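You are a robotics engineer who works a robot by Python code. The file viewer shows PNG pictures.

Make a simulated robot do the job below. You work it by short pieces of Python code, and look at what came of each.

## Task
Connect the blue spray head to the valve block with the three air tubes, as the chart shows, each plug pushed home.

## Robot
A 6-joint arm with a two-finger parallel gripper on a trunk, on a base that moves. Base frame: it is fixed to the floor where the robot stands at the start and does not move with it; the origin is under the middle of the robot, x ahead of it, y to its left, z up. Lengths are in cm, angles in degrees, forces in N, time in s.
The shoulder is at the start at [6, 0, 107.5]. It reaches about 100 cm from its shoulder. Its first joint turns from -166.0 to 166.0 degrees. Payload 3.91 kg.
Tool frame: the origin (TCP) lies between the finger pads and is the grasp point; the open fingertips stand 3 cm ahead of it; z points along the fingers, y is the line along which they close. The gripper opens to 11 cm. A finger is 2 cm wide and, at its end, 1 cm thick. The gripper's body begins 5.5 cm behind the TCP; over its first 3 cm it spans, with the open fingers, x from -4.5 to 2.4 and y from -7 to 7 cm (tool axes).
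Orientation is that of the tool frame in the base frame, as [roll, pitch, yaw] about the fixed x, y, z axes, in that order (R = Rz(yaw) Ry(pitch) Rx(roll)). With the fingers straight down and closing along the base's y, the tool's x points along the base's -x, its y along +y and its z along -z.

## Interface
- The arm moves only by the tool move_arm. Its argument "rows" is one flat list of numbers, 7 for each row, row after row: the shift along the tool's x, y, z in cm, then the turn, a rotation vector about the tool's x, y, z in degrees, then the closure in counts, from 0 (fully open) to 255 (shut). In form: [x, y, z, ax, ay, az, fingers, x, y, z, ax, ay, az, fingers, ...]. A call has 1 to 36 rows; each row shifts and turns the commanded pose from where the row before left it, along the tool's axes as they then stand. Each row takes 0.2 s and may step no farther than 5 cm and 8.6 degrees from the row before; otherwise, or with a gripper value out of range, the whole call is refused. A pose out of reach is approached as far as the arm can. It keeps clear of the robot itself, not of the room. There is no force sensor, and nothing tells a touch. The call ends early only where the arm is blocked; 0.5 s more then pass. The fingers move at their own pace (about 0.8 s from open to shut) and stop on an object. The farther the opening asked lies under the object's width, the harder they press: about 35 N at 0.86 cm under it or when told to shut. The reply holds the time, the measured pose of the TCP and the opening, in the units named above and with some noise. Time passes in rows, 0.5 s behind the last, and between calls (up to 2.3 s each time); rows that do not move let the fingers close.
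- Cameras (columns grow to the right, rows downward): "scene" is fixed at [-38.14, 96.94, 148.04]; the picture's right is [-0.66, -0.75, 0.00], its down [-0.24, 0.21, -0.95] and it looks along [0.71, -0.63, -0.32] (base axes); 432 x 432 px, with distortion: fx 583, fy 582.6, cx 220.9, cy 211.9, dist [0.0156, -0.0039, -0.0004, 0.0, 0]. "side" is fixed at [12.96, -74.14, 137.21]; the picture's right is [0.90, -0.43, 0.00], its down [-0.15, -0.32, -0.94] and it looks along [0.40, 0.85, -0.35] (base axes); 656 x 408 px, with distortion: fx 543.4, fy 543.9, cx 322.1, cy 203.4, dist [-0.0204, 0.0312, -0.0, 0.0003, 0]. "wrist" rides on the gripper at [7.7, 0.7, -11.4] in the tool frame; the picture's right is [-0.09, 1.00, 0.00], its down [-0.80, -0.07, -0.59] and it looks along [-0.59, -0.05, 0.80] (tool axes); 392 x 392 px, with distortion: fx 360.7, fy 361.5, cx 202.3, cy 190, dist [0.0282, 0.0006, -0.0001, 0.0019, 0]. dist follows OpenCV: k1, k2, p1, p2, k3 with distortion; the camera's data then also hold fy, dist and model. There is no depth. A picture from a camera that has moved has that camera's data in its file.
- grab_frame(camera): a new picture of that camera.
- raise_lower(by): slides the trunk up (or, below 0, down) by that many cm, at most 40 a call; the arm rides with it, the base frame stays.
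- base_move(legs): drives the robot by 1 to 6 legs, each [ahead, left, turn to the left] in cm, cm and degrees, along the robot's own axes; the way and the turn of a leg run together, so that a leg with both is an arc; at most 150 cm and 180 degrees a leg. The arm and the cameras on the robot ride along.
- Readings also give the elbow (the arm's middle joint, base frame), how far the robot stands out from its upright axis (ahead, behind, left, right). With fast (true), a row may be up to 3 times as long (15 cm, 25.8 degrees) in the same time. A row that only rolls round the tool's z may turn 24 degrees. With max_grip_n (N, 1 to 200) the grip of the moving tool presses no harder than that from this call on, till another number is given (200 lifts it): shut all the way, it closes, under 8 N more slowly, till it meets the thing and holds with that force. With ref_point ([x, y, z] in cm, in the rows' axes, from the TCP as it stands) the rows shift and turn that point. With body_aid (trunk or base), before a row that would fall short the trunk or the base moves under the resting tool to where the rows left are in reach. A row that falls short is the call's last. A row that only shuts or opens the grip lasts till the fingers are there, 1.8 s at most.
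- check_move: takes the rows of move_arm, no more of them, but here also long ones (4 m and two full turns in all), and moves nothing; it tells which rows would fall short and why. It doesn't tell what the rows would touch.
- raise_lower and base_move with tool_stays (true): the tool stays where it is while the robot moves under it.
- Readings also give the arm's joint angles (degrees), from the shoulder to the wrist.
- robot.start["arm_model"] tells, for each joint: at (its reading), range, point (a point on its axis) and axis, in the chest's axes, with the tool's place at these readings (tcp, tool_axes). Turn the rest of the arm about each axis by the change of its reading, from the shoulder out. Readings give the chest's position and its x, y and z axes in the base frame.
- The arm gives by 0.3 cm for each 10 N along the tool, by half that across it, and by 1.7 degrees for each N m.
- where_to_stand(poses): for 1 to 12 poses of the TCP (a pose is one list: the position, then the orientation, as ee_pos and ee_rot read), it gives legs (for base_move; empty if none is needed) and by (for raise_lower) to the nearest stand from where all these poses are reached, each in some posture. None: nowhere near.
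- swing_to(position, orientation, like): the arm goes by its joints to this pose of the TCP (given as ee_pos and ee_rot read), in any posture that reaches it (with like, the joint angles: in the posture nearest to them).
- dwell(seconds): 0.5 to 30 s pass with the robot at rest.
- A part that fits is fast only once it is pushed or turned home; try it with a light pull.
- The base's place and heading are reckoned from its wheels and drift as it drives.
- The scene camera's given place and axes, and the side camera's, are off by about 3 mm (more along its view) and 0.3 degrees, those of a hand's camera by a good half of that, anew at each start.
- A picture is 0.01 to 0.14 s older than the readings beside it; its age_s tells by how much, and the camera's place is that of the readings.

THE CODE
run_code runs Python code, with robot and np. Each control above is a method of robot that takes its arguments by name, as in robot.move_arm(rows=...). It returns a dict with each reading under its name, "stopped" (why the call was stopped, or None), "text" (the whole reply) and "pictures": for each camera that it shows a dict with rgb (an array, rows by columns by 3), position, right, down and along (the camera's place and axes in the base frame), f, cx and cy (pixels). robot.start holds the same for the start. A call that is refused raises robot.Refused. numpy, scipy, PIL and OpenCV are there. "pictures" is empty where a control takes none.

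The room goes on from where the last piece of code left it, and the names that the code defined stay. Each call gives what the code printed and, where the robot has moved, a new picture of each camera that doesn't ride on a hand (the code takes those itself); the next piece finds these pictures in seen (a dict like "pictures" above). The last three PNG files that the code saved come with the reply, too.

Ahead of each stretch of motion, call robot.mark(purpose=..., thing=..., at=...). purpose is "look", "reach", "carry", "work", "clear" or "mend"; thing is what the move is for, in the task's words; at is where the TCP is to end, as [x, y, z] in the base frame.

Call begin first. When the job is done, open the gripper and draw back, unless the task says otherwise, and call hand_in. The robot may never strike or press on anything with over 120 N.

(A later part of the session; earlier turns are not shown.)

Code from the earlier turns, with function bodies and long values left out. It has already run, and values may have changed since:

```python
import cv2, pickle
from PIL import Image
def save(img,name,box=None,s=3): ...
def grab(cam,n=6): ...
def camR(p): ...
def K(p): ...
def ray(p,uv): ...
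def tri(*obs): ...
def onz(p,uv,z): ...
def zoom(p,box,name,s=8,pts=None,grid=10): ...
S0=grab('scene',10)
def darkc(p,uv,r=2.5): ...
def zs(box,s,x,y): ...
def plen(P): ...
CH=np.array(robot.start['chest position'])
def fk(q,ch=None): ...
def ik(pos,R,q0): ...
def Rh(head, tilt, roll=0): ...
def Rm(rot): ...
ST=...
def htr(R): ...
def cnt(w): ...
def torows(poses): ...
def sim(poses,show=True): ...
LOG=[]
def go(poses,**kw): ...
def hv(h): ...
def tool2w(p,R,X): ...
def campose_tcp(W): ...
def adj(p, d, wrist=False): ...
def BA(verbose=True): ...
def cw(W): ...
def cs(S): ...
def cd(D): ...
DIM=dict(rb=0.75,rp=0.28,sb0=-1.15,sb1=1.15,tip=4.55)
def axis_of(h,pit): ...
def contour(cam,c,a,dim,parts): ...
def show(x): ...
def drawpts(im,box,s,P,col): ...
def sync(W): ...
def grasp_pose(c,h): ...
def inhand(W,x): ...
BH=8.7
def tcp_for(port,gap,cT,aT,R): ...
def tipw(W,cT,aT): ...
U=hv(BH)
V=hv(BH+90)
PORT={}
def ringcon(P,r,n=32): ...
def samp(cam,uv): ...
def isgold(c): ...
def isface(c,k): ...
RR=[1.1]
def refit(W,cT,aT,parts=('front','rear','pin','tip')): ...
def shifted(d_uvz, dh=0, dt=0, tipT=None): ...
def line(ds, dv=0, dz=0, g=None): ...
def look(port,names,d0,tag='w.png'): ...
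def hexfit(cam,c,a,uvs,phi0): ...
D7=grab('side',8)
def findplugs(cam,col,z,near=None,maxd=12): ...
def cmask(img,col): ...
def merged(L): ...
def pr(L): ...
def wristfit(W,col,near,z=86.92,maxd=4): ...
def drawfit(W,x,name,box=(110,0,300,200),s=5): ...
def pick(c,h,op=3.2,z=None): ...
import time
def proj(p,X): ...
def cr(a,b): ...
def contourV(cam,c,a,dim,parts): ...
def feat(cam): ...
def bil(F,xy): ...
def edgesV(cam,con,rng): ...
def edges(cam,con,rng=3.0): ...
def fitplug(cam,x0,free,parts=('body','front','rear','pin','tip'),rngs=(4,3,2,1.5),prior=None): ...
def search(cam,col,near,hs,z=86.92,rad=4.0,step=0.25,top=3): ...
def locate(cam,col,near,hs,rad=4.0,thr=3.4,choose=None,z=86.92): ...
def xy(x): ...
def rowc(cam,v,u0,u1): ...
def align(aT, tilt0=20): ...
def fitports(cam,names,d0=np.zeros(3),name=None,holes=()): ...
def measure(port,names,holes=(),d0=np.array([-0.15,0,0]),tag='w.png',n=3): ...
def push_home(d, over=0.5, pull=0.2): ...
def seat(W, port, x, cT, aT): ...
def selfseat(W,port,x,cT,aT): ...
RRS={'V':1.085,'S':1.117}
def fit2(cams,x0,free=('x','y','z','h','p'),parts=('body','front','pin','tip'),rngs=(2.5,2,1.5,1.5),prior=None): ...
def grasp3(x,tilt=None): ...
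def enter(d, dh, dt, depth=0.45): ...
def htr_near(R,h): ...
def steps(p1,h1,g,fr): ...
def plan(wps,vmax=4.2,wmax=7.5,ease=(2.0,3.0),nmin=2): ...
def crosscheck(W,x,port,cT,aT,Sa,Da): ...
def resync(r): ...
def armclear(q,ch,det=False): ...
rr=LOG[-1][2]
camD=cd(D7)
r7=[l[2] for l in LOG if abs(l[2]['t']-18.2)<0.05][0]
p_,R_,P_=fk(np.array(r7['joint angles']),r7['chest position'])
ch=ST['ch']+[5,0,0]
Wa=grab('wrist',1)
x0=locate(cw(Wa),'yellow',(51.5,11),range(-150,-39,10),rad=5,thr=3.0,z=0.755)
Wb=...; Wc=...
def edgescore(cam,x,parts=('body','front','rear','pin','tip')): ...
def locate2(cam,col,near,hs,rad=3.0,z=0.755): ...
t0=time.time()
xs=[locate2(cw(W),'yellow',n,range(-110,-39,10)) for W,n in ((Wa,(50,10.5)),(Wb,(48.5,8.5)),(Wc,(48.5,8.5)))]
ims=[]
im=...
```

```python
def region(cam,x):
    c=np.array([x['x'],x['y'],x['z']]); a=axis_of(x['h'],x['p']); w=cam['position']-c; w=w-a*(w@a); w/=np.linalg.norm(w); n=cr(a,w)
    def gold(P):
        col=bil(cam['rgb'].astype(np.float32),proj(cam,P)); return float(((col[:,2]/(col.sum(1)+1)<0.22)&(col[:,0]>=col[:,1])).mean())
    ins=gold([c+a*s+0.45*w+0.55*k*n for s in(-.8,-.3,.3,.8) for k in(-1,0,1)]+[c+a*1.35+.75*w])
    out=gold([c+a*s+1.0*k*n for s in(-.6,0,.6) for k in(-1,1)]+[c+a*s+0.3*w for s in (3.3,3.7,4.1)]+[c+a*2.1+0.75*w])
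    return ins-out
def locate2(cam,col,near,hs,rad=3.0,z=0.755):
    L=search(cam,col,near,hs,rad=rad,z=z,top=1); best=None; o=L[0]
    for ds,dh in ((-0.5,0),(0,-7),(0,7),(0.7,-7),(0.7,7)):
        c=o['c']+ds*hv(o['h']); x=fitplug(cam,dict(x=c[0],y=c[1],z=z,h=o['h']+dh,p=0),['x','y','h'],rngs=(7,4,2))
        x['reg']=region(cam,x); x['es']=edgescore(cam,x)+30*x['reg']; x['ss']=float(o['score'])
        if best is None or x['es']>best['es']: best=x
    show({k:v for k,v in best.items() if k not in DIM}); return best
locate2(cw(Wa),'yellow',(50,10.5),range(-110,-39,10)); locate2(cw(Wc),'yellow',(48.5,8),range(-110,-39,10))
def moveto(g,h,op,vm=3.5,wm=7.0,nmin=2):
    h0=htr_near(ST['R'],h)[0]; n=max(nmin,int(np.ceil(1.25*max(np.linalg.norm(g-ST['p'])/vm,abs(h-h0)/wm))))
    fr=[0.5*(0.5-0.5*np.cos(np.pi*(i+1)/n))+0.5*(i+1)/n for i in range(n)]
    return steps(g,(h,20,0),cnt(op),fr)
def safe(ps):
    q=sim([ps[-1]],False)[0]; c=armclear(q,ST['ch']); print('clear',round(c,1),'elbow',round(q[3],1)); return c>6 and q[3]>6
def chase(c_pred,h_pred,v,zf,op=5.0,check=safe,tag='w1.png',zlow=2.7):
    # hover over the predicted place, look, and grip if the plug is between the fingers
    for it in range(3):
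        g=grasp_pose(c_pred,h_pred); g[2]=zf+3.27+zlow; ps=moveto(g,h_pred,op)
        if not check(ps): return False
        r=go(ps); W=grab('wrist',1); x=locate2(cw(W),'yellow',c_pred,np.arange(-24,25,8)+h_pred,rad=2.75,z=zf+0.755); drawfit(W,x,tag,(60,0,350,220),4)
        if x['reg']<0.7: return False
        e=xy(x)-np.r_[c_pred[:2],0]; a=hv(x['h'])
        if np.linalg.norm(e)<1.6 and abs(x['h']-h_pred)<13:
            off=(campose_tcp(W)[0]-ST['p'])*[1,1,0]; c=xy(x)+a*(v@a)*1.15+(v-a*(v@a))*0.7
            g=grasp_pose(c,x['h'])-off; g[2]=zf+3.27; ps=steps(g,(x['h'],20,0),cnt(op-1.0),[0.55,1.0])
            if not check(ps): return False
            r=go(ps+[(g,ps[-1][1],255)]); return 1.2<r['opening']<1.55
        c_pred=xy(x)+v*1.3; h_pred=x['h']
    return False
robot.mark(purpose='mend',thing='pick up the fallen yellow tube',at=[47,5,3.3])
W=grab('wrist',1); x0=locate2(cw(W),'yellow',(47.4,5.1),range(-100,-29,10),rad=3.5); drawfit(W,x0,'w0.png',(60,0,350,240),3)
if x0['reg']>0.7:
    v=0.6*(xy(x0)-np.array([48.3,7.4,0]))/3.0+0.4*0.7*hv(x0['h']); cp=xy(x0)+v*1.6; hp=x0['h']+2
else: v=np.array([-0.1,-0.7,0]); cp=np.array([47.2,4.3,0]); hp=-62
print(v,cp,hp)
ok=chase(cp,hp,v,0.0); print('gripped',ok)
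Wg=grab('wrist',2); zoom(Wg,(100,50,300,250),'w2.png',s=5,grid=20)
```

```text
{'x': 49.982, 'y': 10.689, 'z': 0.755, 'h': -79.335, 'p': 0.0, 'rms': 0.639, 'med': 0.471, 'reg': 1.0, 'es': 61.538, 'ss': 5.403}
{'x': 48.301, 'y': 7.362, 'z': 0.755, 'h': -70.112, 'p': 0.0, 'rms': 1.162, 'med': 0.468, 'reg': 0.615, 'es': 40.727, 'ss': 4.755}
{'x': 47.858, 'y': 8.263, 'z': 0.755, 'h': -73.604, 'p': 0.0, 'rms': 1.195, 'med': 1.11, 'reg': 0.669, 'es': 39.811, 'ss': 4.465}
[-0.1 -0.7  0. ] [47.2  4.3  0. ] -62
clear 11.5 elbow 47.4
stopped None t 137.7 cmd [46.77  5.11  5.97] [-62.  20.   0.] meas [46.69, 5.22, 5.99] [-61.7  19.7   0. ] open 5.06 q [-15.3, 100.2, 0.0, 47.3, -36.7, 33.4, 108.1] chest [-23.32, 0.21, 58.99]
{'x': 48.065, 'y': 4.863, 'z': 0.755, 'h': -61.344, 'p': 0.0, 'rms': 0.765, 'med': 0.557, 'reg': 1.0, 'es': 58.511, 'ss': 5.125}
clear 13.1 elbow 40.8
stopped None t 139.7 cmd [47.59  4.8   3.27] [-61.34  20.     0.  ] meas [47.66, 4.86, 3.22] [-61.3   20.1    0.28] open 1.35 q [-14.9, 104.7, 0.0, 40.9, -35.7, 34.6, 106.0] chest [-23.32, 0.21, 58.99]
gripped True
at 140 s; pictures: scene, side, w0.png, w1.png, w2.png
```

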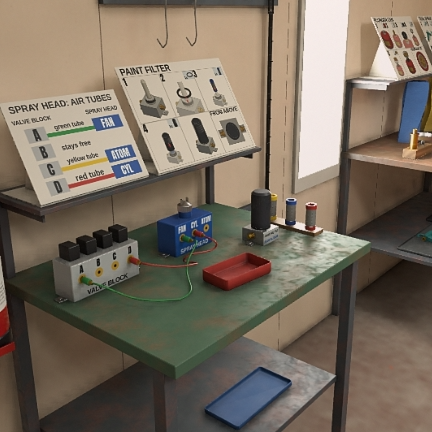

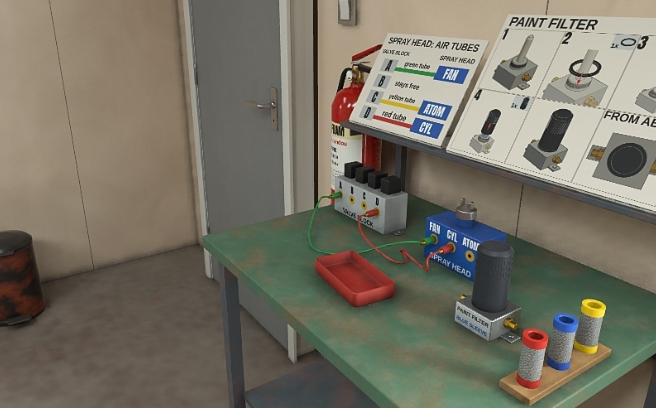

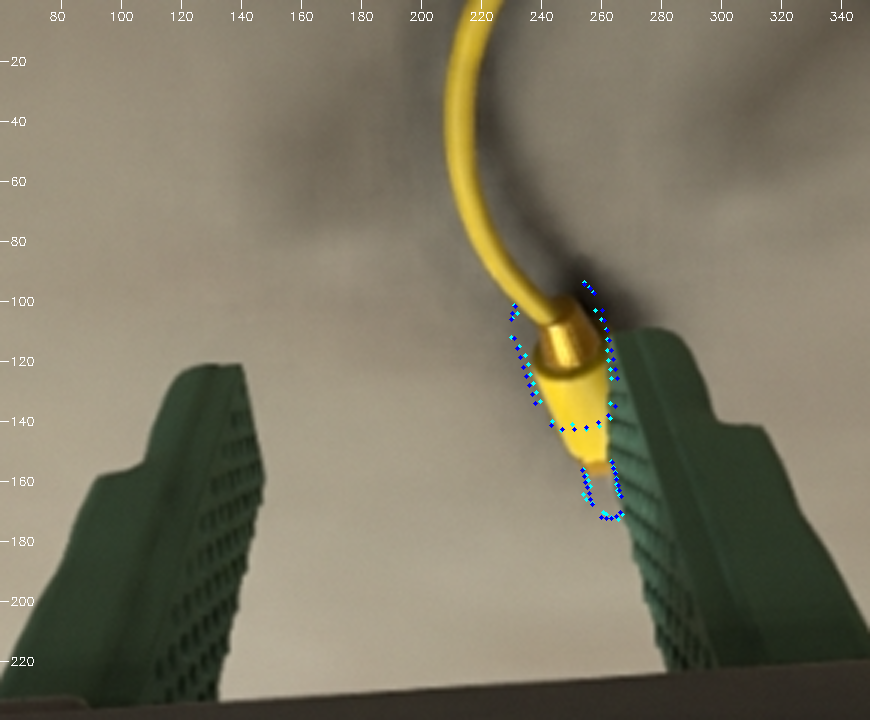

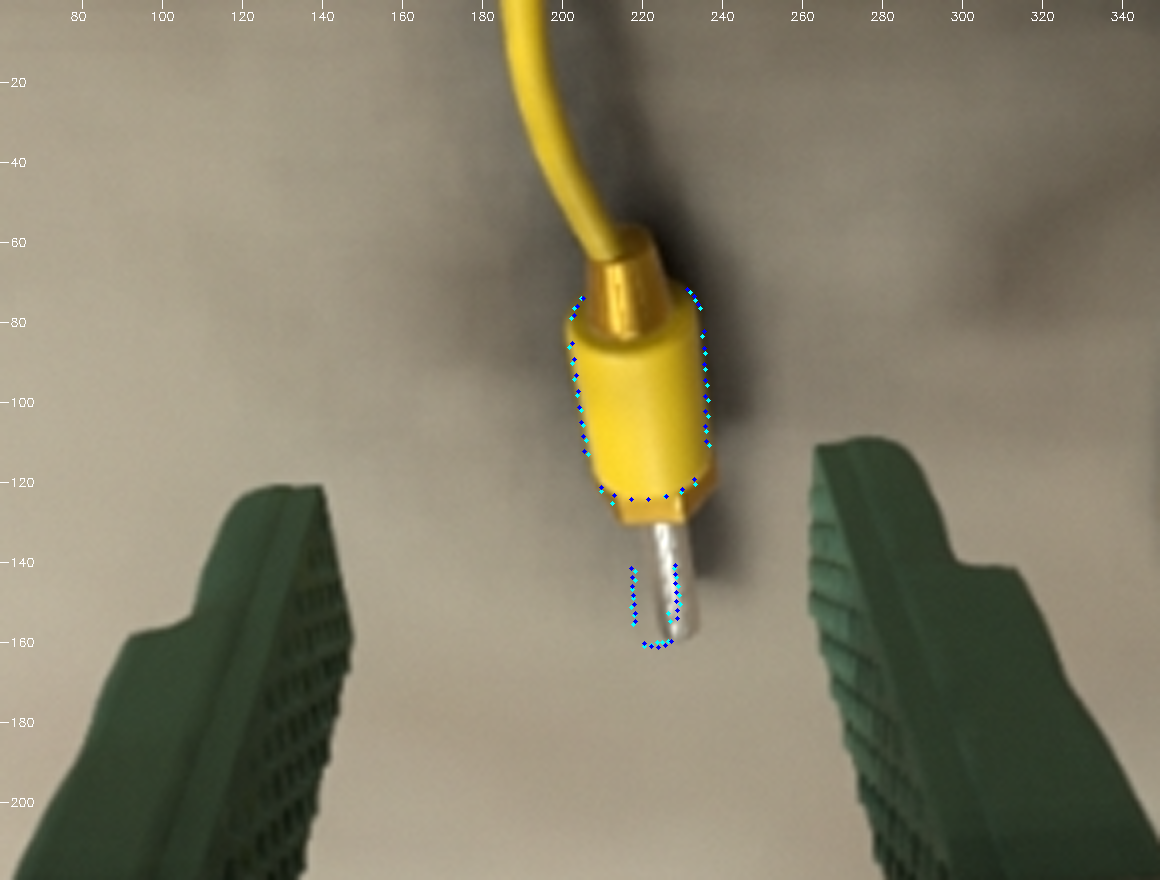

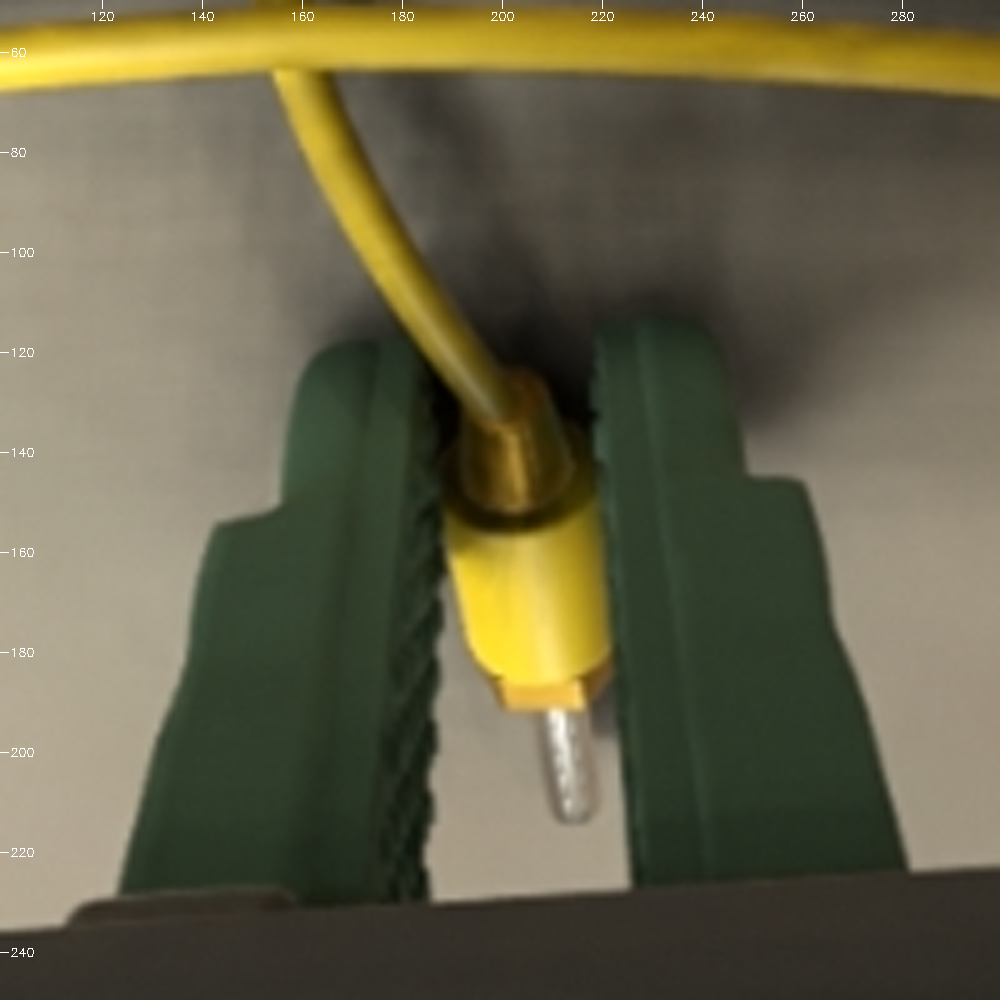

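```python
Wg=grab('wrist',2); cg=cw(Wg); pw,Rw=campose_tcp(Wg); print(pw.round(2),htr(Rw).round(2))
c=pw+2.2*hv(-61.3); zc=0.755+(pw[2]-(ST['p'][2]-0.04))
y=fitplug(cg,dict(x=c[0],y=c[1],z=zc,h=-60,p=0,pl=1.3),['x','y','h','p'],parts=('front','rear','pin','tip'),rngs=(6,4,2,1.5),prior={'p':(0,0.5)}); show(y)
print(inhand(Wg,y))
im=zoom(Wg,(0,0,392,240),None,s=3,grid=20); drawpts(im,(0,0),3,y['P'],(0,0,255)); Image.fromarray(im).save('w1.png')
```

```text
[47.78  4.8   3.21] [-61.37  20.     0.24]
{'rb': 0.755, 'rp': 0.3, 'sb0': -1.07, 'sb1': 1.07, 'tip': 4.75, 'x': 49.085, 'y': 2.543, 'z': 0.733, 'h': -56.096, 'p': 0.145, 'pl': 1.3, 'rms': 0.985, 'med': 0.913}
(array([-1.59994057,  0.05244829,  3.21637056]), array([-0.93645878,  0.09185866,  0.33853647]))
at 140 s; pictures: w1.png
```

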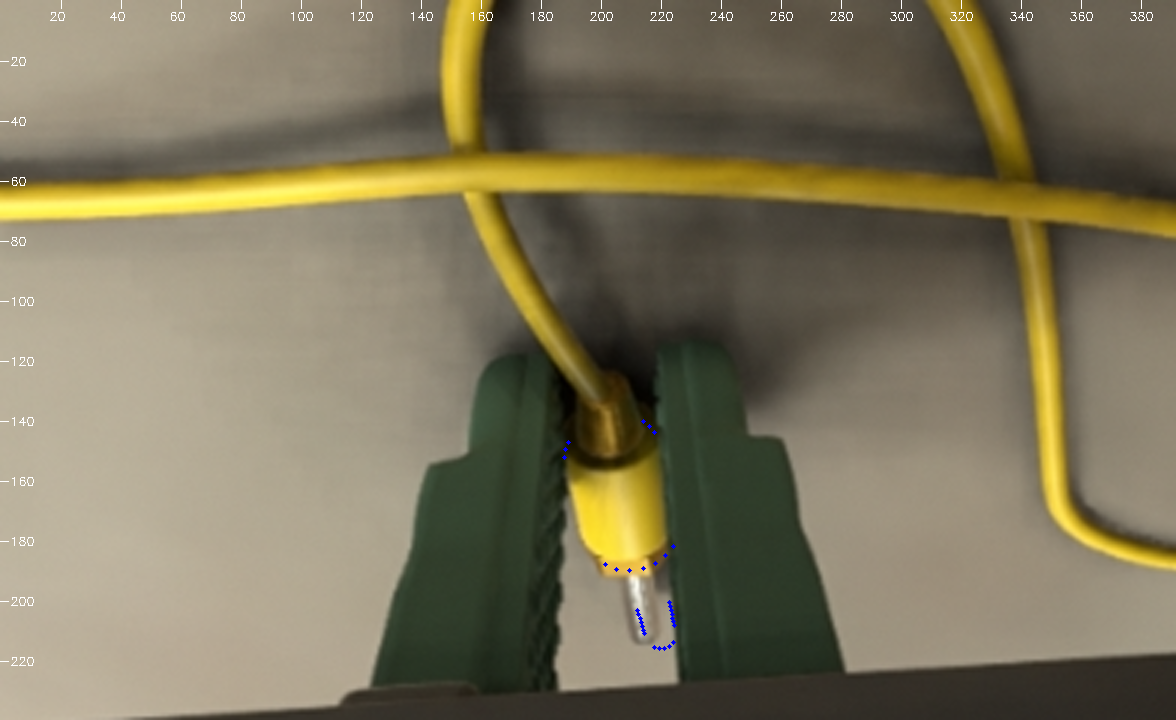

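```python
c=pw+2.2*hv(-61.3)
y=fitplug(cg,dict(x=c[0],y=c[1],z=zc,h=-60,p=0,pl=1.3),['x','y','h'],parts=('front','pin','tip'),rngs=(2.5,2,1.5)); show(y); print(inhand(Wg,y))
drawfit(Wg,y,'w1.png',(160,110,260,235),8)
p0=ST['p'].copy()
ps_=plan([(p0+[-3.5,-0.3,2.6],(-60,19,0),255),((37,2,14),(-45,8,0),255),((28,-2,42),(-10,3,0),255),((24,-4,66),(8.7,5,0),255)],vmax=4.0,ease=(2,4))
q=sim(ps_); print([round(armclear(x,ST['ch']),1) for x in q]); print(robot.check_move(rows=torows(ps_))['text'])
```

```text
{'rb': 0.755, 'rp': 0.3, 'sb0': -1.07, 'sb1': 1.07, 'tip': 4.75, 'x': 48.863, 'y': 2.737, 'z': 0.733, 'h': -60.278, 'p': 0.0, 'pl': 1.3, 'rms': 1.023, 'med': 1.009}
(array([-1.34079652, -0.04903947,  3.1215972 ]), array([-0.93950342,  0.01897414,  0.3420136 ]))
[46.8  4.8  3.8] [-61.  20.   0.] 255 [-15. 103.   0.  44. -37.  33. 108.] 0.0
[44.5  4.5  5.6] [-60.  19.   0.] 255 [-15.  99.   0.  54. -42.  28. 112.] 0.0
[41.6  3.9  8.2] [-57.  16.   0.] 255 [-13.  93.   0.  65. -44.  22. 111.] 0.0
[39.2  3.  10.8] [-51.  12.   0.] 255 [-12.  89.   0.  72. -36.  18.  97.] 0.0
[37.1  2.  13.8] [-45.   8.   0.] 255 [-11.  84.   0.  77. -24.  17.  79.] 0.0
[35.4  1.3 17.2] [-40.   7.   0.] 255 [-10.  79.   0.  82. -19.  16.  69.] 0.0
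[33.9  0.7 20.8] [-35.   6.   0.] 255 [ -9.  73.   0.  86. -14.  17.  58.] 0.0
[32.6  0.2 24.4] [-30.   5.   0.] 255 [ -9.  68.   0.  90. -10.  18.  48.] 0.0
[31.5 -0.4 28.1] [-25.   4.   0.] 255 [-8. 63.  0. 93. -6. 21. 39.] 0.0
[30.4 -0.8 31.8] [-21.   4.   0.] 255 [-7. 58.  0. 95. -4. 24. 32.] 0.0
[29.5 -1.3 35.5] [-17.   3.   0.] 255 [-7. 52.  0. 97. -3. 28. 26.] 0.0
[28.6 -1.7 39.3] [-13.   3.   0.] 255 [-6. 47.  0. 99. -2. 32. 21.] 0.0
[27.8 -2.1 43.1] [-9.  3.  0.] 255 [ -6.  41.   0. 100.  -1.  36.  16.] 0.0
[27.  -2.5 46.9] [-6.  3.  0.] 255 [ -5.  36.   0. 100.  -1.  41.  11.] 0.0
[26.2 -2.8 50.7] [-2.  3.  0.] 255 [ -5.  31.   0. 100.  -1.  46.   7.] 0.0
[25.6 -3.2 54.5] [1. 3. 0.] 255 [-4. 26.  0. 99. -0. 51.  4.] 0.0
[25.  -3.5 58.3] [4. 4. 0.] 255 [-4. 22.  0. 97. -0. 57.  0.] 0.0
[24.5 -3.7 61.7] [6. 4. 0.] 255 [-4. 19.  0. 95.  0. 62. -3.] 0.0
[24.2 -3.9 64.1] [8. 5. 0.] 255 [-3. 17.  0. 94.  0. 65. -4.] 0.0
[24.  -4.  65.5] [8. 5. 0.] 255 [-3. 15.  0. 92.  0. 67. -5.] 0.0
[24. -4. 66.] [9. 5. 0.] 255 [-3. 15.  0. 92.  1. 68. -6.] 0.0
[13.1, 13.2, 13.4, 13.6, 14.2, 15.5, 16.6, 17.6, 18.5, 19.4, 20.2, 21.0, 22.1, 23.8, 25.8, 28.3, 30.9, 33.4, 35.2, 36.3, 36.7]
every row is in reach
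at 140 s; pictures: scene, side, w1.png
```

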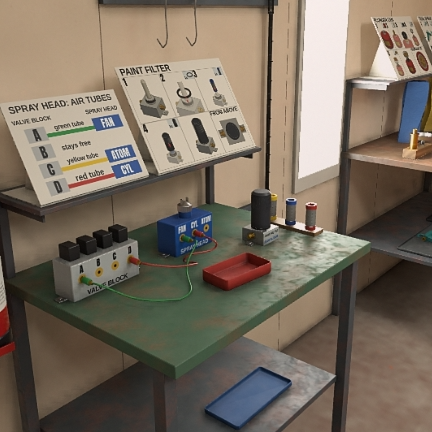

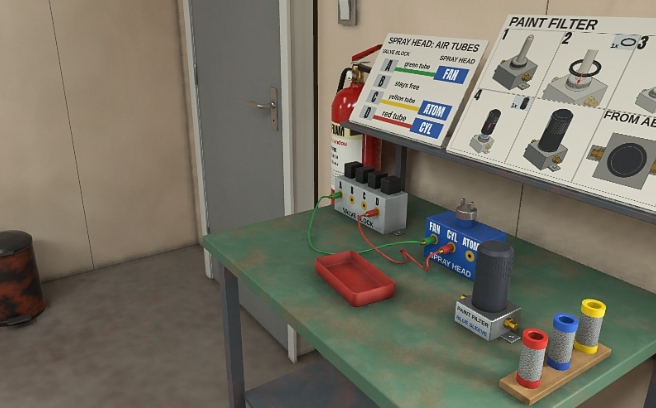

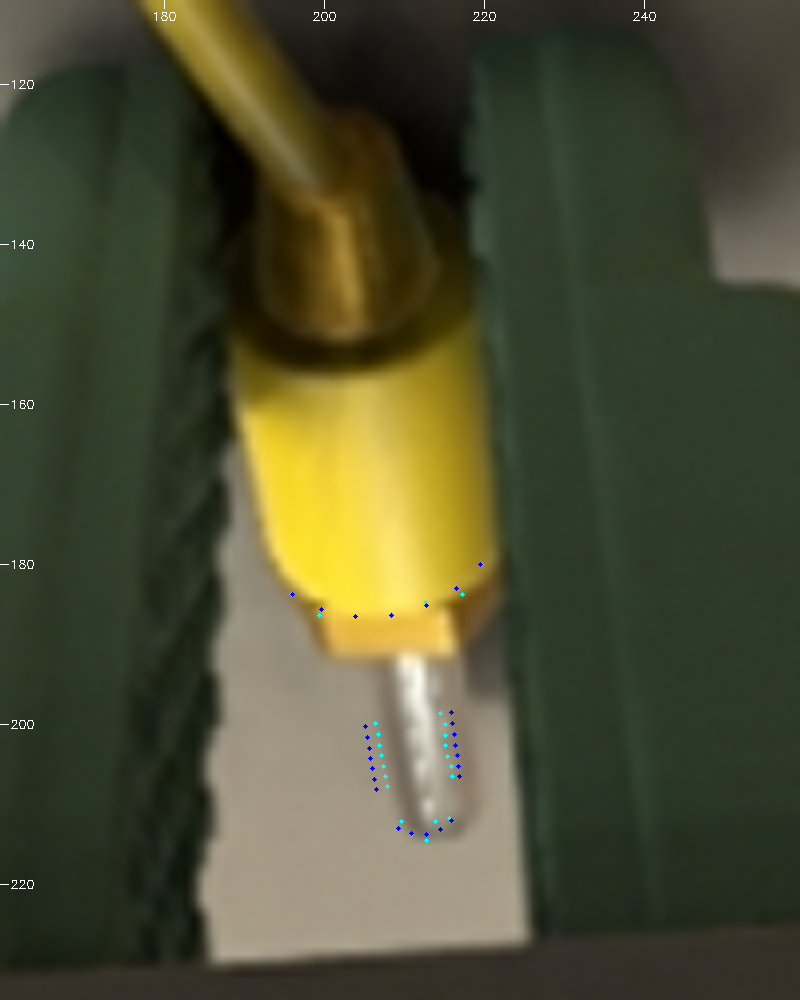

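```python
cT,aT=inhand(Wg,y); cT[1]=0.0
robot.mark(purpose='mend',thing='lift the yellow tube off the floor',at=[24,-4,106])
r=go(ps_)
Wa=grab('wrist',1); zoom(Wa,(0,0,392,240),'w0.png',s=3,grid=20)
if 1.2<r['opening']<1.55:
    r=robot.raise_lower(by=40); resync(r)
    Wb=grab('wrist',1); zoom(Wb,(0,0,392,240),'w1.png',s=3,grid=20)
```

```text
stopped None t 144.9 cmd [24. -4. 66.] [8.7 5.  0. ] meas [24.08, -4.02, 65.93] [8.63 4.9  0.3 ] open 1.35 q [-3.0, 15.1, 0.0, 92.0, 0.8, 68.0, -6.0] chest [-23.35, 0.03, 59.01]
stopped None t 151.0 ee [23.91, -3.97, 105.89] [8.63 4.9  0.3 ] robot [-23.62, -0.01, -0.2] chest [-23.18, -0.02, 98.92] trunk [-40.5, 13.5] q [-2.9, 15.1, 0.0, 92.1, 0.8, 68.0, -6.0]
at 151 s; pictures: scene, side, w0.png, w1.png
```

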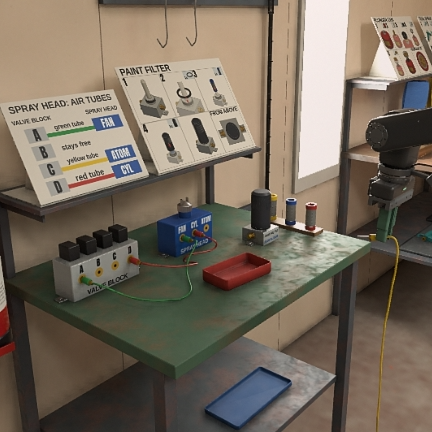

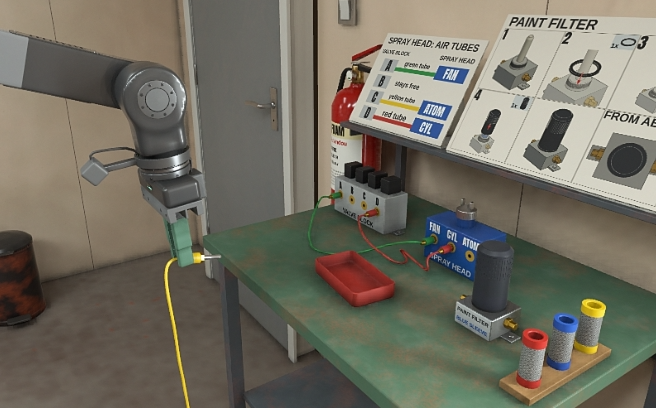

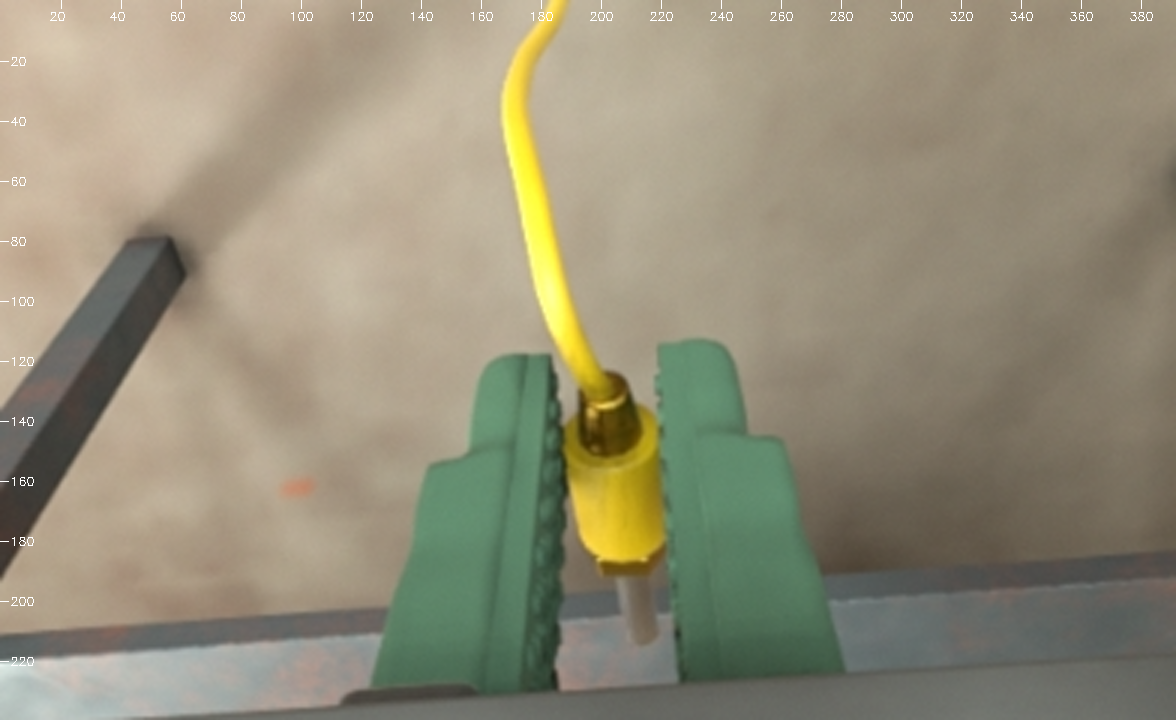

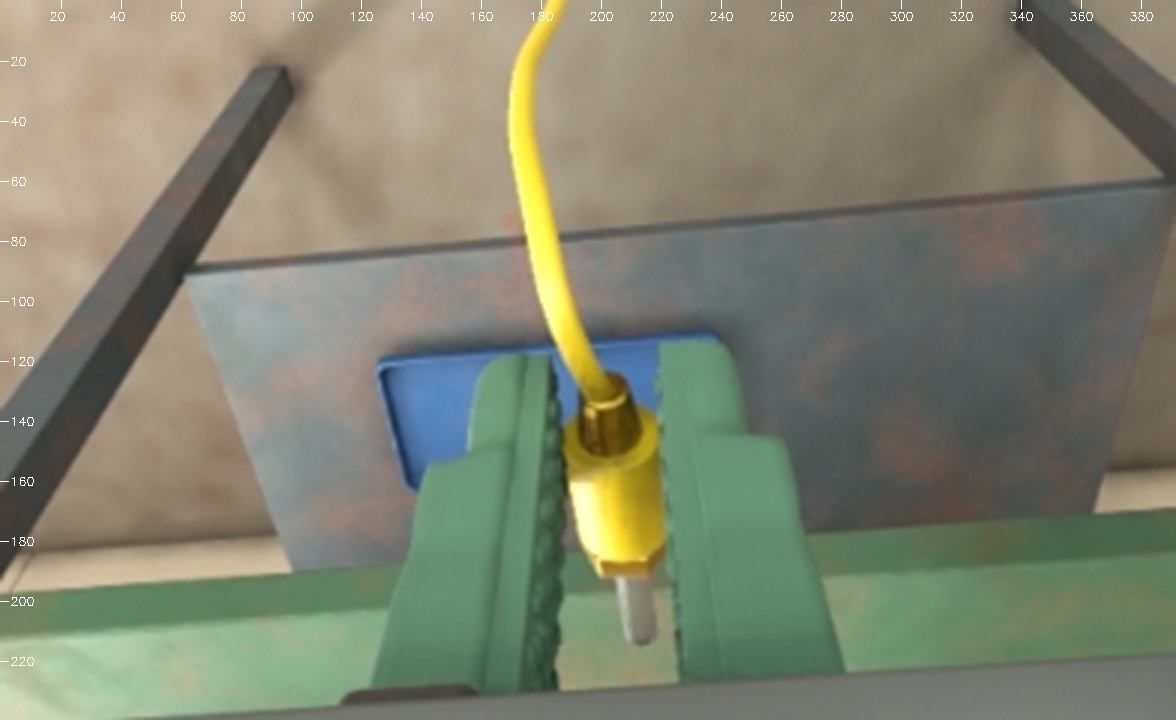

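```python
uT=np.array([44.3,0.2,0])@U; uS=np.array([48.4,8,0])@U
def benchdist(Pts):
    u=Pts@U; z=Pts[:,2]
    d1=np.hypot(np.minimum(u-uT,0),np.where(z>86.2,z-86.2,np.maximum(82-z,0)))
    d2=np.hypot(np.minimum(u-uS,0),np.where(z>40,z-40,np.maximum(37.5-z,0)))
    return np.minimum(d1,d2)
def fullclear(q,ch):
    p,R,P=fk(q,ch)
    arm=np.vstack([np.linspace(P[1],P[3],10),np.linspace(P[3],P[4],5),np.linspace(P[4],P[5],10),np.linspace(P[5],P[6],3)])
    hand=tool2w(p,R,[[x,y,z] for x in(-2.6,2.6) for y in(-7,7) for z in(-5.5,-11)]+[[-4.5,y,z] for y in(-2,2) for z in(-5.5,-10)]+[[x,y,z] for x in(6,10.5) for y in(-1.5,2.8) for z in(-9.5,-14.5)]+[[x,y,3] for x in(-1,1) for y in(-3,3)])
    return round(float(benchdist(arm).min()-5),1),round(float(benchdist(hand).min()),1)
for bx in (-10,-13):
  for zs_ in (99,):
    ch=np.array([bx,0,zs_]); q=np.array([-3,50,0,60,0,50,0.]); print('base',bx)
    for tcp,h,t in [((75,-2,93.5),8.7,20),((70,30.5,93.5),8.7,20),((55,0,103),20,10),((36,3,98),60,-15),((31,4,82),95,-45),((34,3,64),120,-70),((39,-1,57),120,-70),((42.3,-4.3,56),120,-70),((42.3,-4.3,56),135,-70),((42.3,-4.3,56),100,-70)]:
        q,e=ik(np.array(tcp)-(ch-CH),Rh(h,t),q); print(tcp,h,t,q.round(0),round(e,2),fullclear(q,ch))
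print(proj(cs(S0),[[43.5,-6.5,55],[43.5,-6.5,50]]))
```

```text
base -10
(75, -2, 93.5) 8.7 20 [-3. 64.  0. 32.  2. 64. -7.] 0.0 (15.0, 4.1)
(70, 30.5, 93.5) 8.7 20 [-29.  67.   0.  29.  -7.  65.  22.] 0.0 (15.0, 4.1)
(55, 0, 103) 20 10 [ -6.  36.   0.  67.   3.  67. -15.] 0.0 (25.1, 13.7)
(36, 3, 98) 60 -15 [-19.  26.   0.  96. -10.  70. -37.] 0.0 (20.5, 10.2)
(31, 4, 82) 95 -45 [-35.  48.   0. 116. -49.  54. -16.] 0.0 (8.1, 5.2)
(34, 3, 64) 120 -70 [-35.  87.   0. 108. -91.  70.  17.] 0.0 (11.6, 11.4)
(39, -1, 57) 120 -70 [ -23.   96.    0.   96. -101.   72.   13.] 0.0 (7.5, 12.7)
(42.3, -4.3, 56) 120 -70 [ -16.   97.    0.   92. -107.   73.   10.] 0.0 (5.9, 12.2)
(42.3, -4.3, 56) 135 -70 [  -9.   98.    0.   97. -129.   79.   13.] 0.0 (5.7, 13.4)
(42.3, -4.3, 56) 100 -70 [-21.  97.   0.  82. -79.  70.  -1.] 0.0 (3.2, 11.3)
base -13
(75, -2, 93.5) 8.7 20 [-3. 70.  0. 20.  2. 70. -6.] 0.0 (15.0, 4.1)
(70, 30.5, 93.5) 8.7 20 [-28.  73.   0.  16.  -7.  72.  20.] 0.0 (15.0, 4.1)
(55, 0, 103) 20 10 [ -5.  40.   0.  61.   3.  70. -15.] 0.0 (25.1, 13.7)
(36, 3, 98) 60 -15 [-17.  29.   0.  91. -11.  72. -38.] 0.0 (20.5, 10.2)
(31, 4, 82) 95 -45 [-33.  50.   0. 112. -49.  55. -20.] 0.0 (8.1, 5.2)
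(34, 3, 64) 120 -70 [-32.  87.   0. 105. -92.  70.  12.] 0.0 (12.3, 11.4)
(39, -1, 57) 120 -70 [ -22.   96.    0.   93. -101.   71.    8.] 0.0 (9.1, 12.7)
(42.3, -4.3, 56) 120 -70 [ -15.   97.    0.   88. -107.   71.    5.] 0.0 (7.5, 12.2)
(42.3, -4.3, 56) 135 -70 [  -8.   97.    0.   93. -129.   77.    9.] 0.0 (8.0, 13.4)
(42.3, -4.3, 56) 100 -70 [-19.  97.   0.  77. -79.  71.  -6.] 0.0 (4.5, 11.3)
[[310.22240531 387.37360526]
 [309.35206534 403.46153958]]
at 151 s; pictures: none, as the robot has not moved
```

```python
robot.mark(purpose='carry',thing='yellow tube, first plug to ATOM',at=[70,-2.8,94])
r=robot.base_move(legs=[[13.5,0,0]]); resync(r)
aT=np.array([-np.cos(np.radians(20)),0.01,np.sin(np.radians(20))]); hA=(BH-0.3,20,0)
pi=tcp_for(PORT['ATOM']+[0,0,0.7],2.2,cT,aT,Rh(*hA))
ps_=plan([((50,-5,106),(8.5,12,0),255),((64,-4,98),(8.4,19,0),255),(pi,hA,255)],vmax=3.0,ease=(3,4))
q=sim(ps_,False); print(len(ps_),q[-1].round(0))
r=go(ps_)
RR[0]=RRS['S']
W3=grab('wrist',3); Da=grab('side',2); Sa=grab('scene',2)
t,a_,c_=tipw(W3,cT,aT); zoom(W3,(100,90,330,245),'w1.png',s=5,pts=proj(cw(W3),[PORT['ATOM'],PORT['CYL'],t]),grid=10)
crosscheck(W3,np.zeros(3),'ATOM',cT,aT,Sa,Da)
zoom(Sa,(170,200,380,432),'s1.png',s=5)
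```

```text
stopped None t 152.7 ee [37.74, -4.0, 105.96] [8.7 5.  0. ] robot [-9.63, 0.15, -0.1] chest [-9.62, -0.02, 98.99] trunk [-40.5, 13.5] q [-3.1, 15.1, 0.0, 92.1, 0.5, 67.9, -5.7]
16 [-2. 56.  0. 48.  2. 56. -7.]
stopped None t 157.5 cmd [69.97 -2.8  94.14] [ 8.4 20.   0. ] meas [69.94, -2.77, 94.15] [ 8.37 19.8  -0.09] open 1.35 q [-2.2, 55.6, 0.0, 48.4, 2.4, 56.2, -7.2] chest [-9.43, 0.11, 98.95]
at 158 s; pictures: scene, side, w1.png, b.png, s1.png
```

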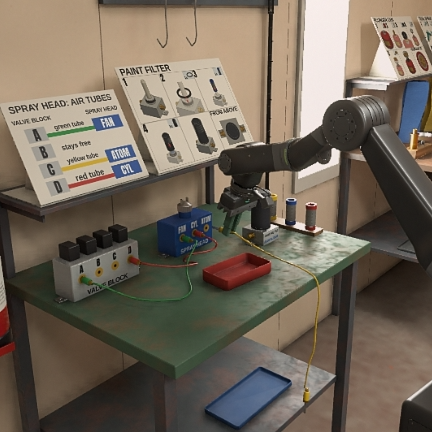

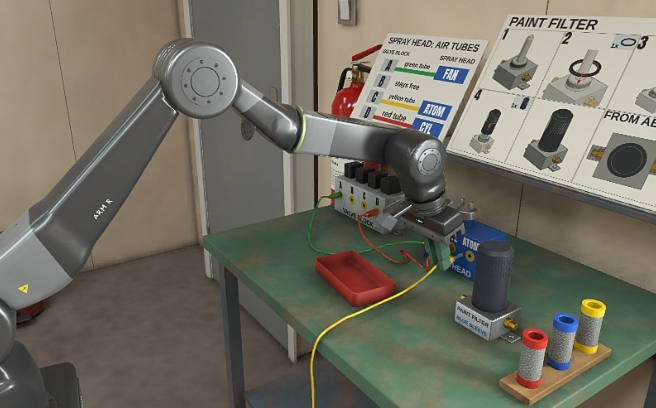

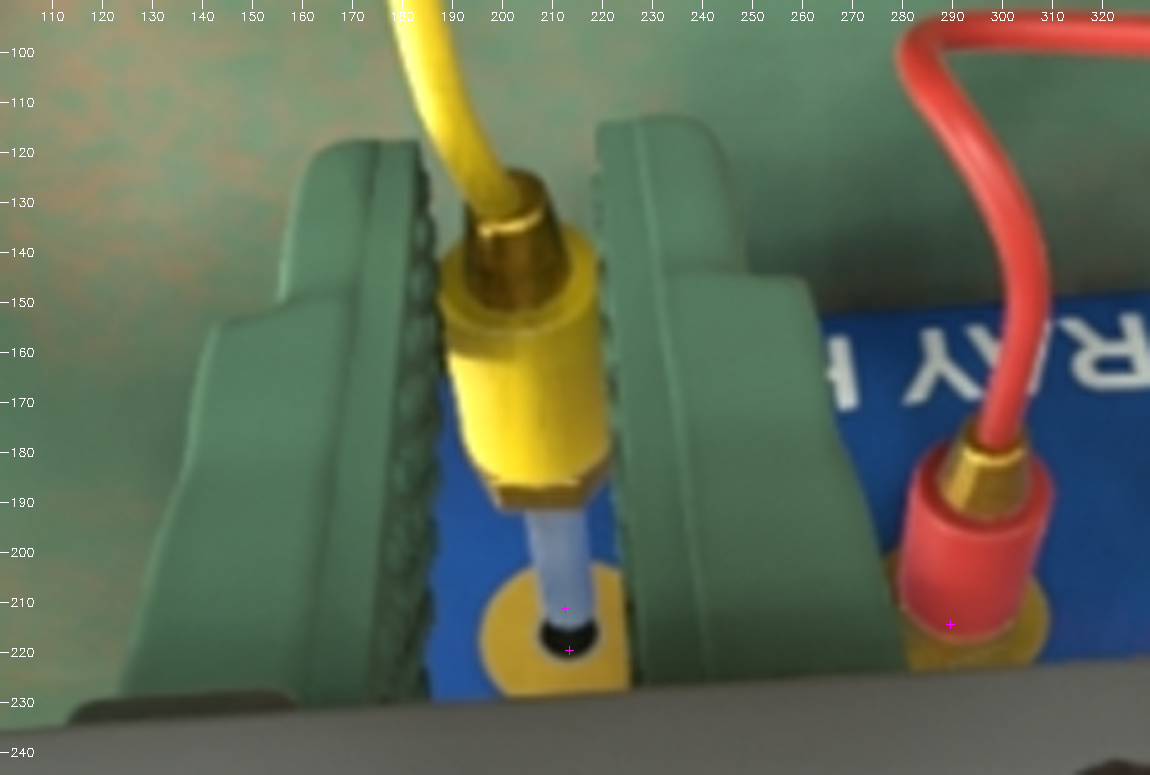

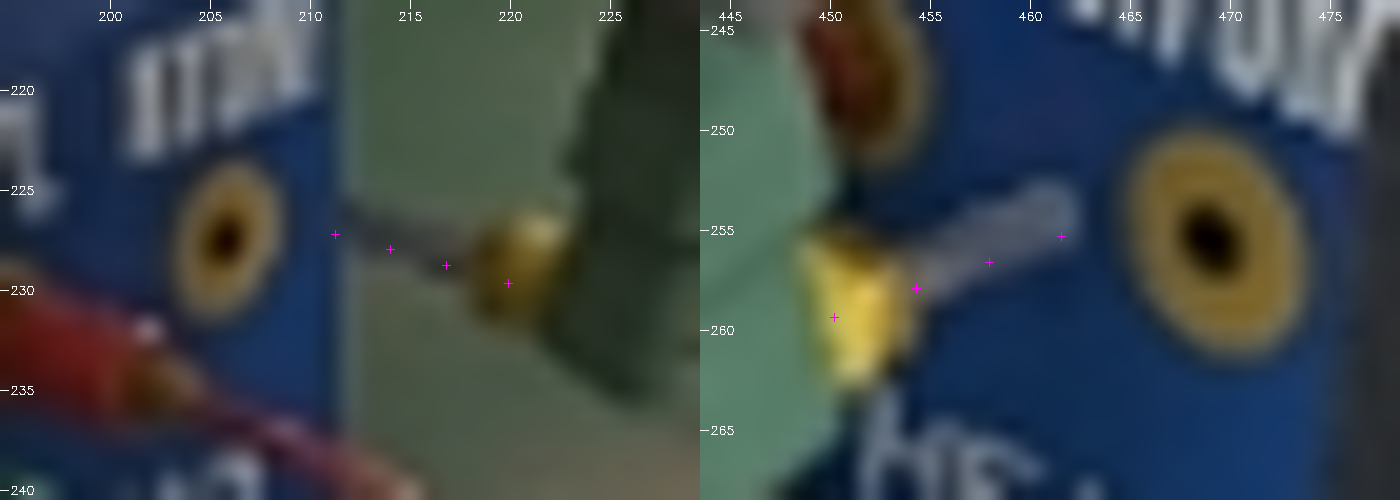

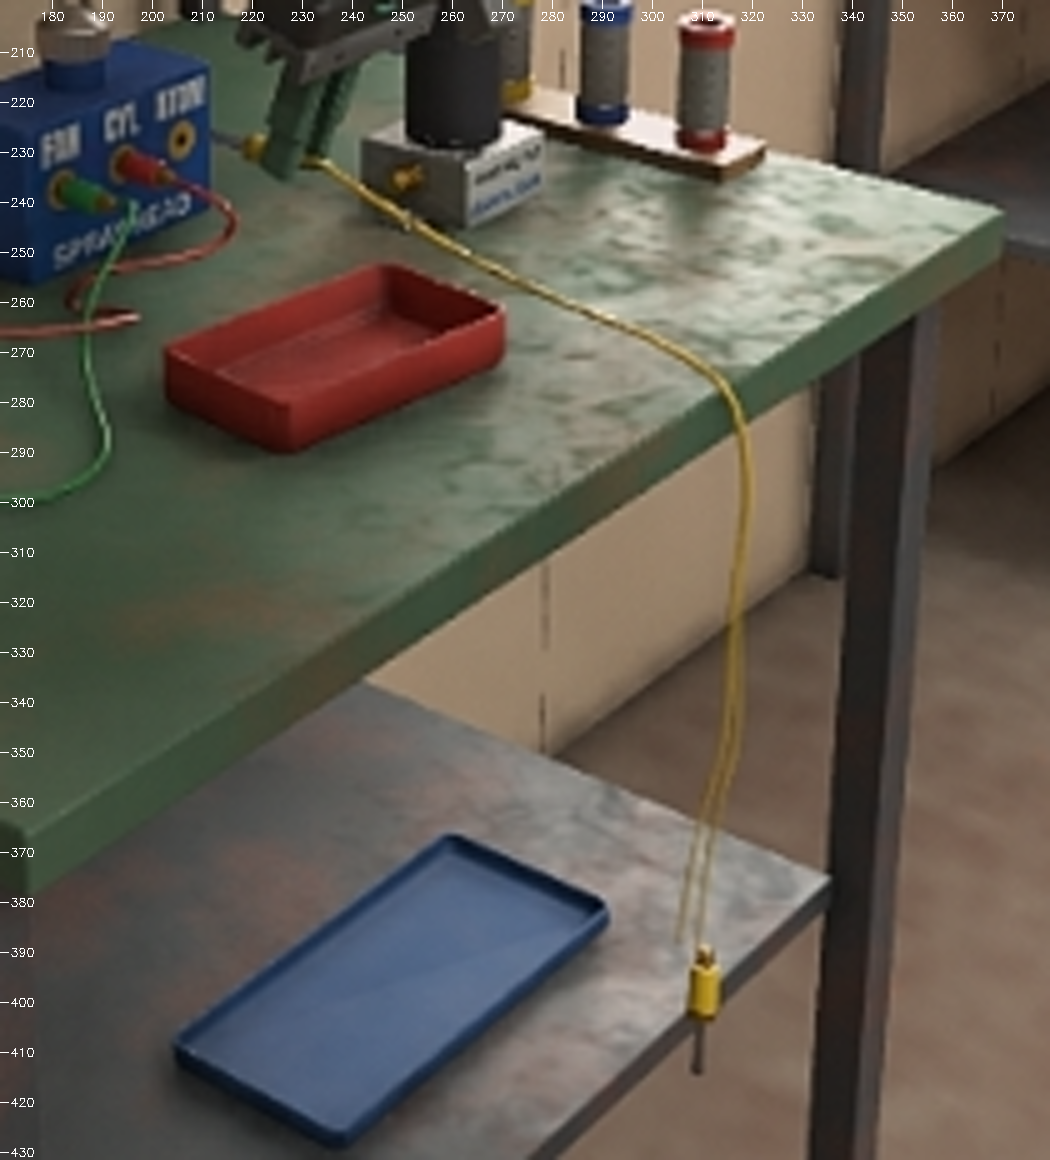

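```python
c3=cw(W3); x=fitports(c3,['ATOM','CYL'],d0=np.array([-0.2,0,0]))
cT_=dict(c3); cT_['position']=c3['position']-x[:3]
SS=cs(Sa); DD=cd(Da)
for nm,obs in (('fixed',[(SS,(211.9,226.3)),(DD,(462.3,253.6))]),('all',[(SS,(211.9,226.3)),(DD,(462.3,253.6)),(cT_,(213.2,212.3))])):
    tp,e=tri(*obs); d=PORT['ATOM']-tp; print(nm,np.round([d@U,d@V,d[2]],2),e)
t,a_,c_=tipw(W3,cT,aT); c0=c_-x[:3]
yf=fit2([cT_,DD,SS],dict(x=c0[0],y=c0[1],z=c0[2],h=9.3,p=1.5,pl=2.0),parts=('pin','tip'),rngs=(1.8,1.5,1.5),prior={'z':(c0[2],0.1)}); show(yf)
yw=fitplug(cT_,dict(x=c0[0],y=c0[1],z=c0[2],h=9.3,p=1.5,pl=1.3),['x','y','h','p'],parts=('front','rear','pin','tip'),rngs=(2.5,1.5,1.5)); show(yw)
for yy in (yf,yw):
    tp=np.array([yy['x'],yy['y'],yy['z']])+4.75*axis_of(yy['h'],yy['p']); d=PORT['ATOM']-tp; print(np.round([d@U,d@V,d[2]],2))
bx=(175,125,245,235); a=drawpts(zoom(c3,bx,None,s=7),bx,7,yw['P'],(255,0,0)); bd=(445,240,480,268); b=drawpts(zoom(DD,bd,None,s=20),bd,20,proj(DD,contourV(DD,np.array([yw['x'],yw['y'],yw['z']]),axis_of(yw['h'],yw['p']),dict(DIM,pl=2.4),('pin','tip'))[0]),(255,0,0))
Image.fromarray(np.hstack([a,np.vstack([b,np.zeros((a.shape[0]-b.shape[0],b.shape[1],3),np.uint8)])])).save('b.png')
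```

```text
ports shift u,v,z [-0.431  0.006  0.028] roll 0.14 n 22 rms 0.06
fixed [ 2.17  0.09 -0.96] [array([-0.15, -0.33]), array([-0.22,  0.48])]
all [ 2.17 -0.   -0.96] [array([-0.37, -0.25]), array([-0.58,  0.3 ]), array([-1.87,  0.05])]
{'rb': 0.755, 'rp': 0.3, 'sb0': -1.07, 'sb1': 1.07, 'tip': 4.75, 'x': 73.079, 'y': -2.269, 'z': 92.163, 'h': 9.528, 'p': -7.277, 'pl': 2.0, 'rms': 0.651, 'med': 0.413}
{'rb': 0.755, 'rp': 0.3, 'sb0': -1.07, 'sb1': 1.07, 'tip': 4.75, 'x': 72.783, 'y': -2.334, 'z': 91.583, 'h': 9.848, 'p': 1.91, 'pl': 1.3, 'rms': 0.502, 'med': 0.308}
[ 1.42 -0.11 -0.59]
[ 1.68 -0.12 -0.77]
at 158 s; pictures: b.png
```

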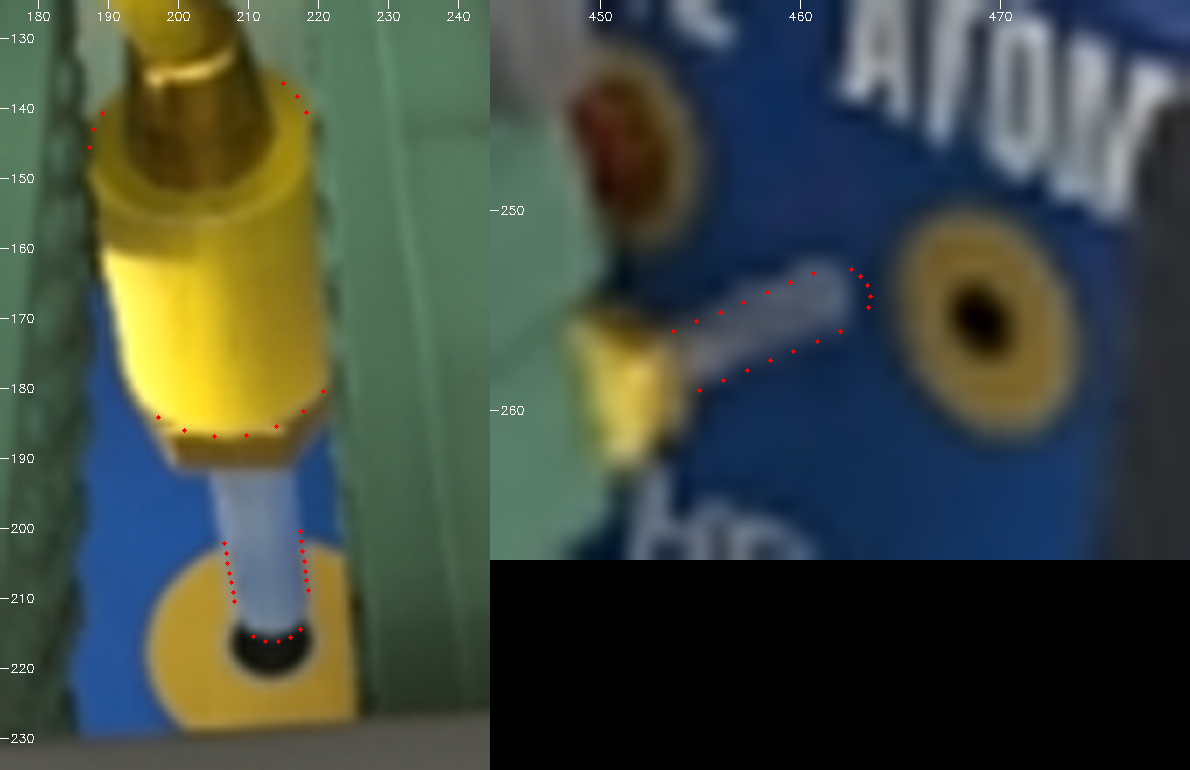

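```python
yw2=dict(yw); yw2['x']+=x[0]; yw2['y']+=x[1]; yw2['z']+=x[2]; yw2['p']=1.4
cT,aT=inhand(W3,yw2); print(cT,aT)
a=shifted((0.7,-0.09,-0.6),-0.7,-0.9); b=shifted((1.35,-0.09,-0.89),-1.0,-1.3); c=shifted((1.65,-0.09,-0.89),-1.0,-1.3)
robot.mark(purpose='carry',thing='yellow tube, first plug to ATOM',at=c[0].round(1).tolist())
r=go([(p,Rh(*h),255) for p,h in (a,b,c)])
W4,x4,d4=measure('ATOM',['ATOM','CYL'],d0=np.array([-0.3,0,0]),tag='w1.png'); print('depth if coaxial',seat(W4,'ATOM',x4,cT,aT))
Da=grab('side',3); Sa=grab('scene',3); crosscheck(W4,x4,'ATOM',cT,aT,Sa,Da)
```

```text
[-1.34213204  0.00342493  3.12207367] [-0.94859034  0.02471542  0.31554005]
stopped None t 158.8 cmd [71.65 -2.51 93.41] [ 7.4 18.7  0. ] meas [71.61, -2.56, 93.43] [ 7.5 18.9 -0. ] open 1.35 q [-2.5, 58.7, 0.0, 43.4, 1.9, 58.9, -5.8] chest [-9.43, 0.12, 98.95]
ports shift u,v,z [-0.461 -0.096  0.043] roll 0.04 n 26 rms 0.06
port - tip [ 0.007 -0.028  0.12 ] plug head,pitch [9.04 0.49]
depth if coaxial -0.19970448487434656
at 160 s; pictures: scene, side, w1.png, b.png
```

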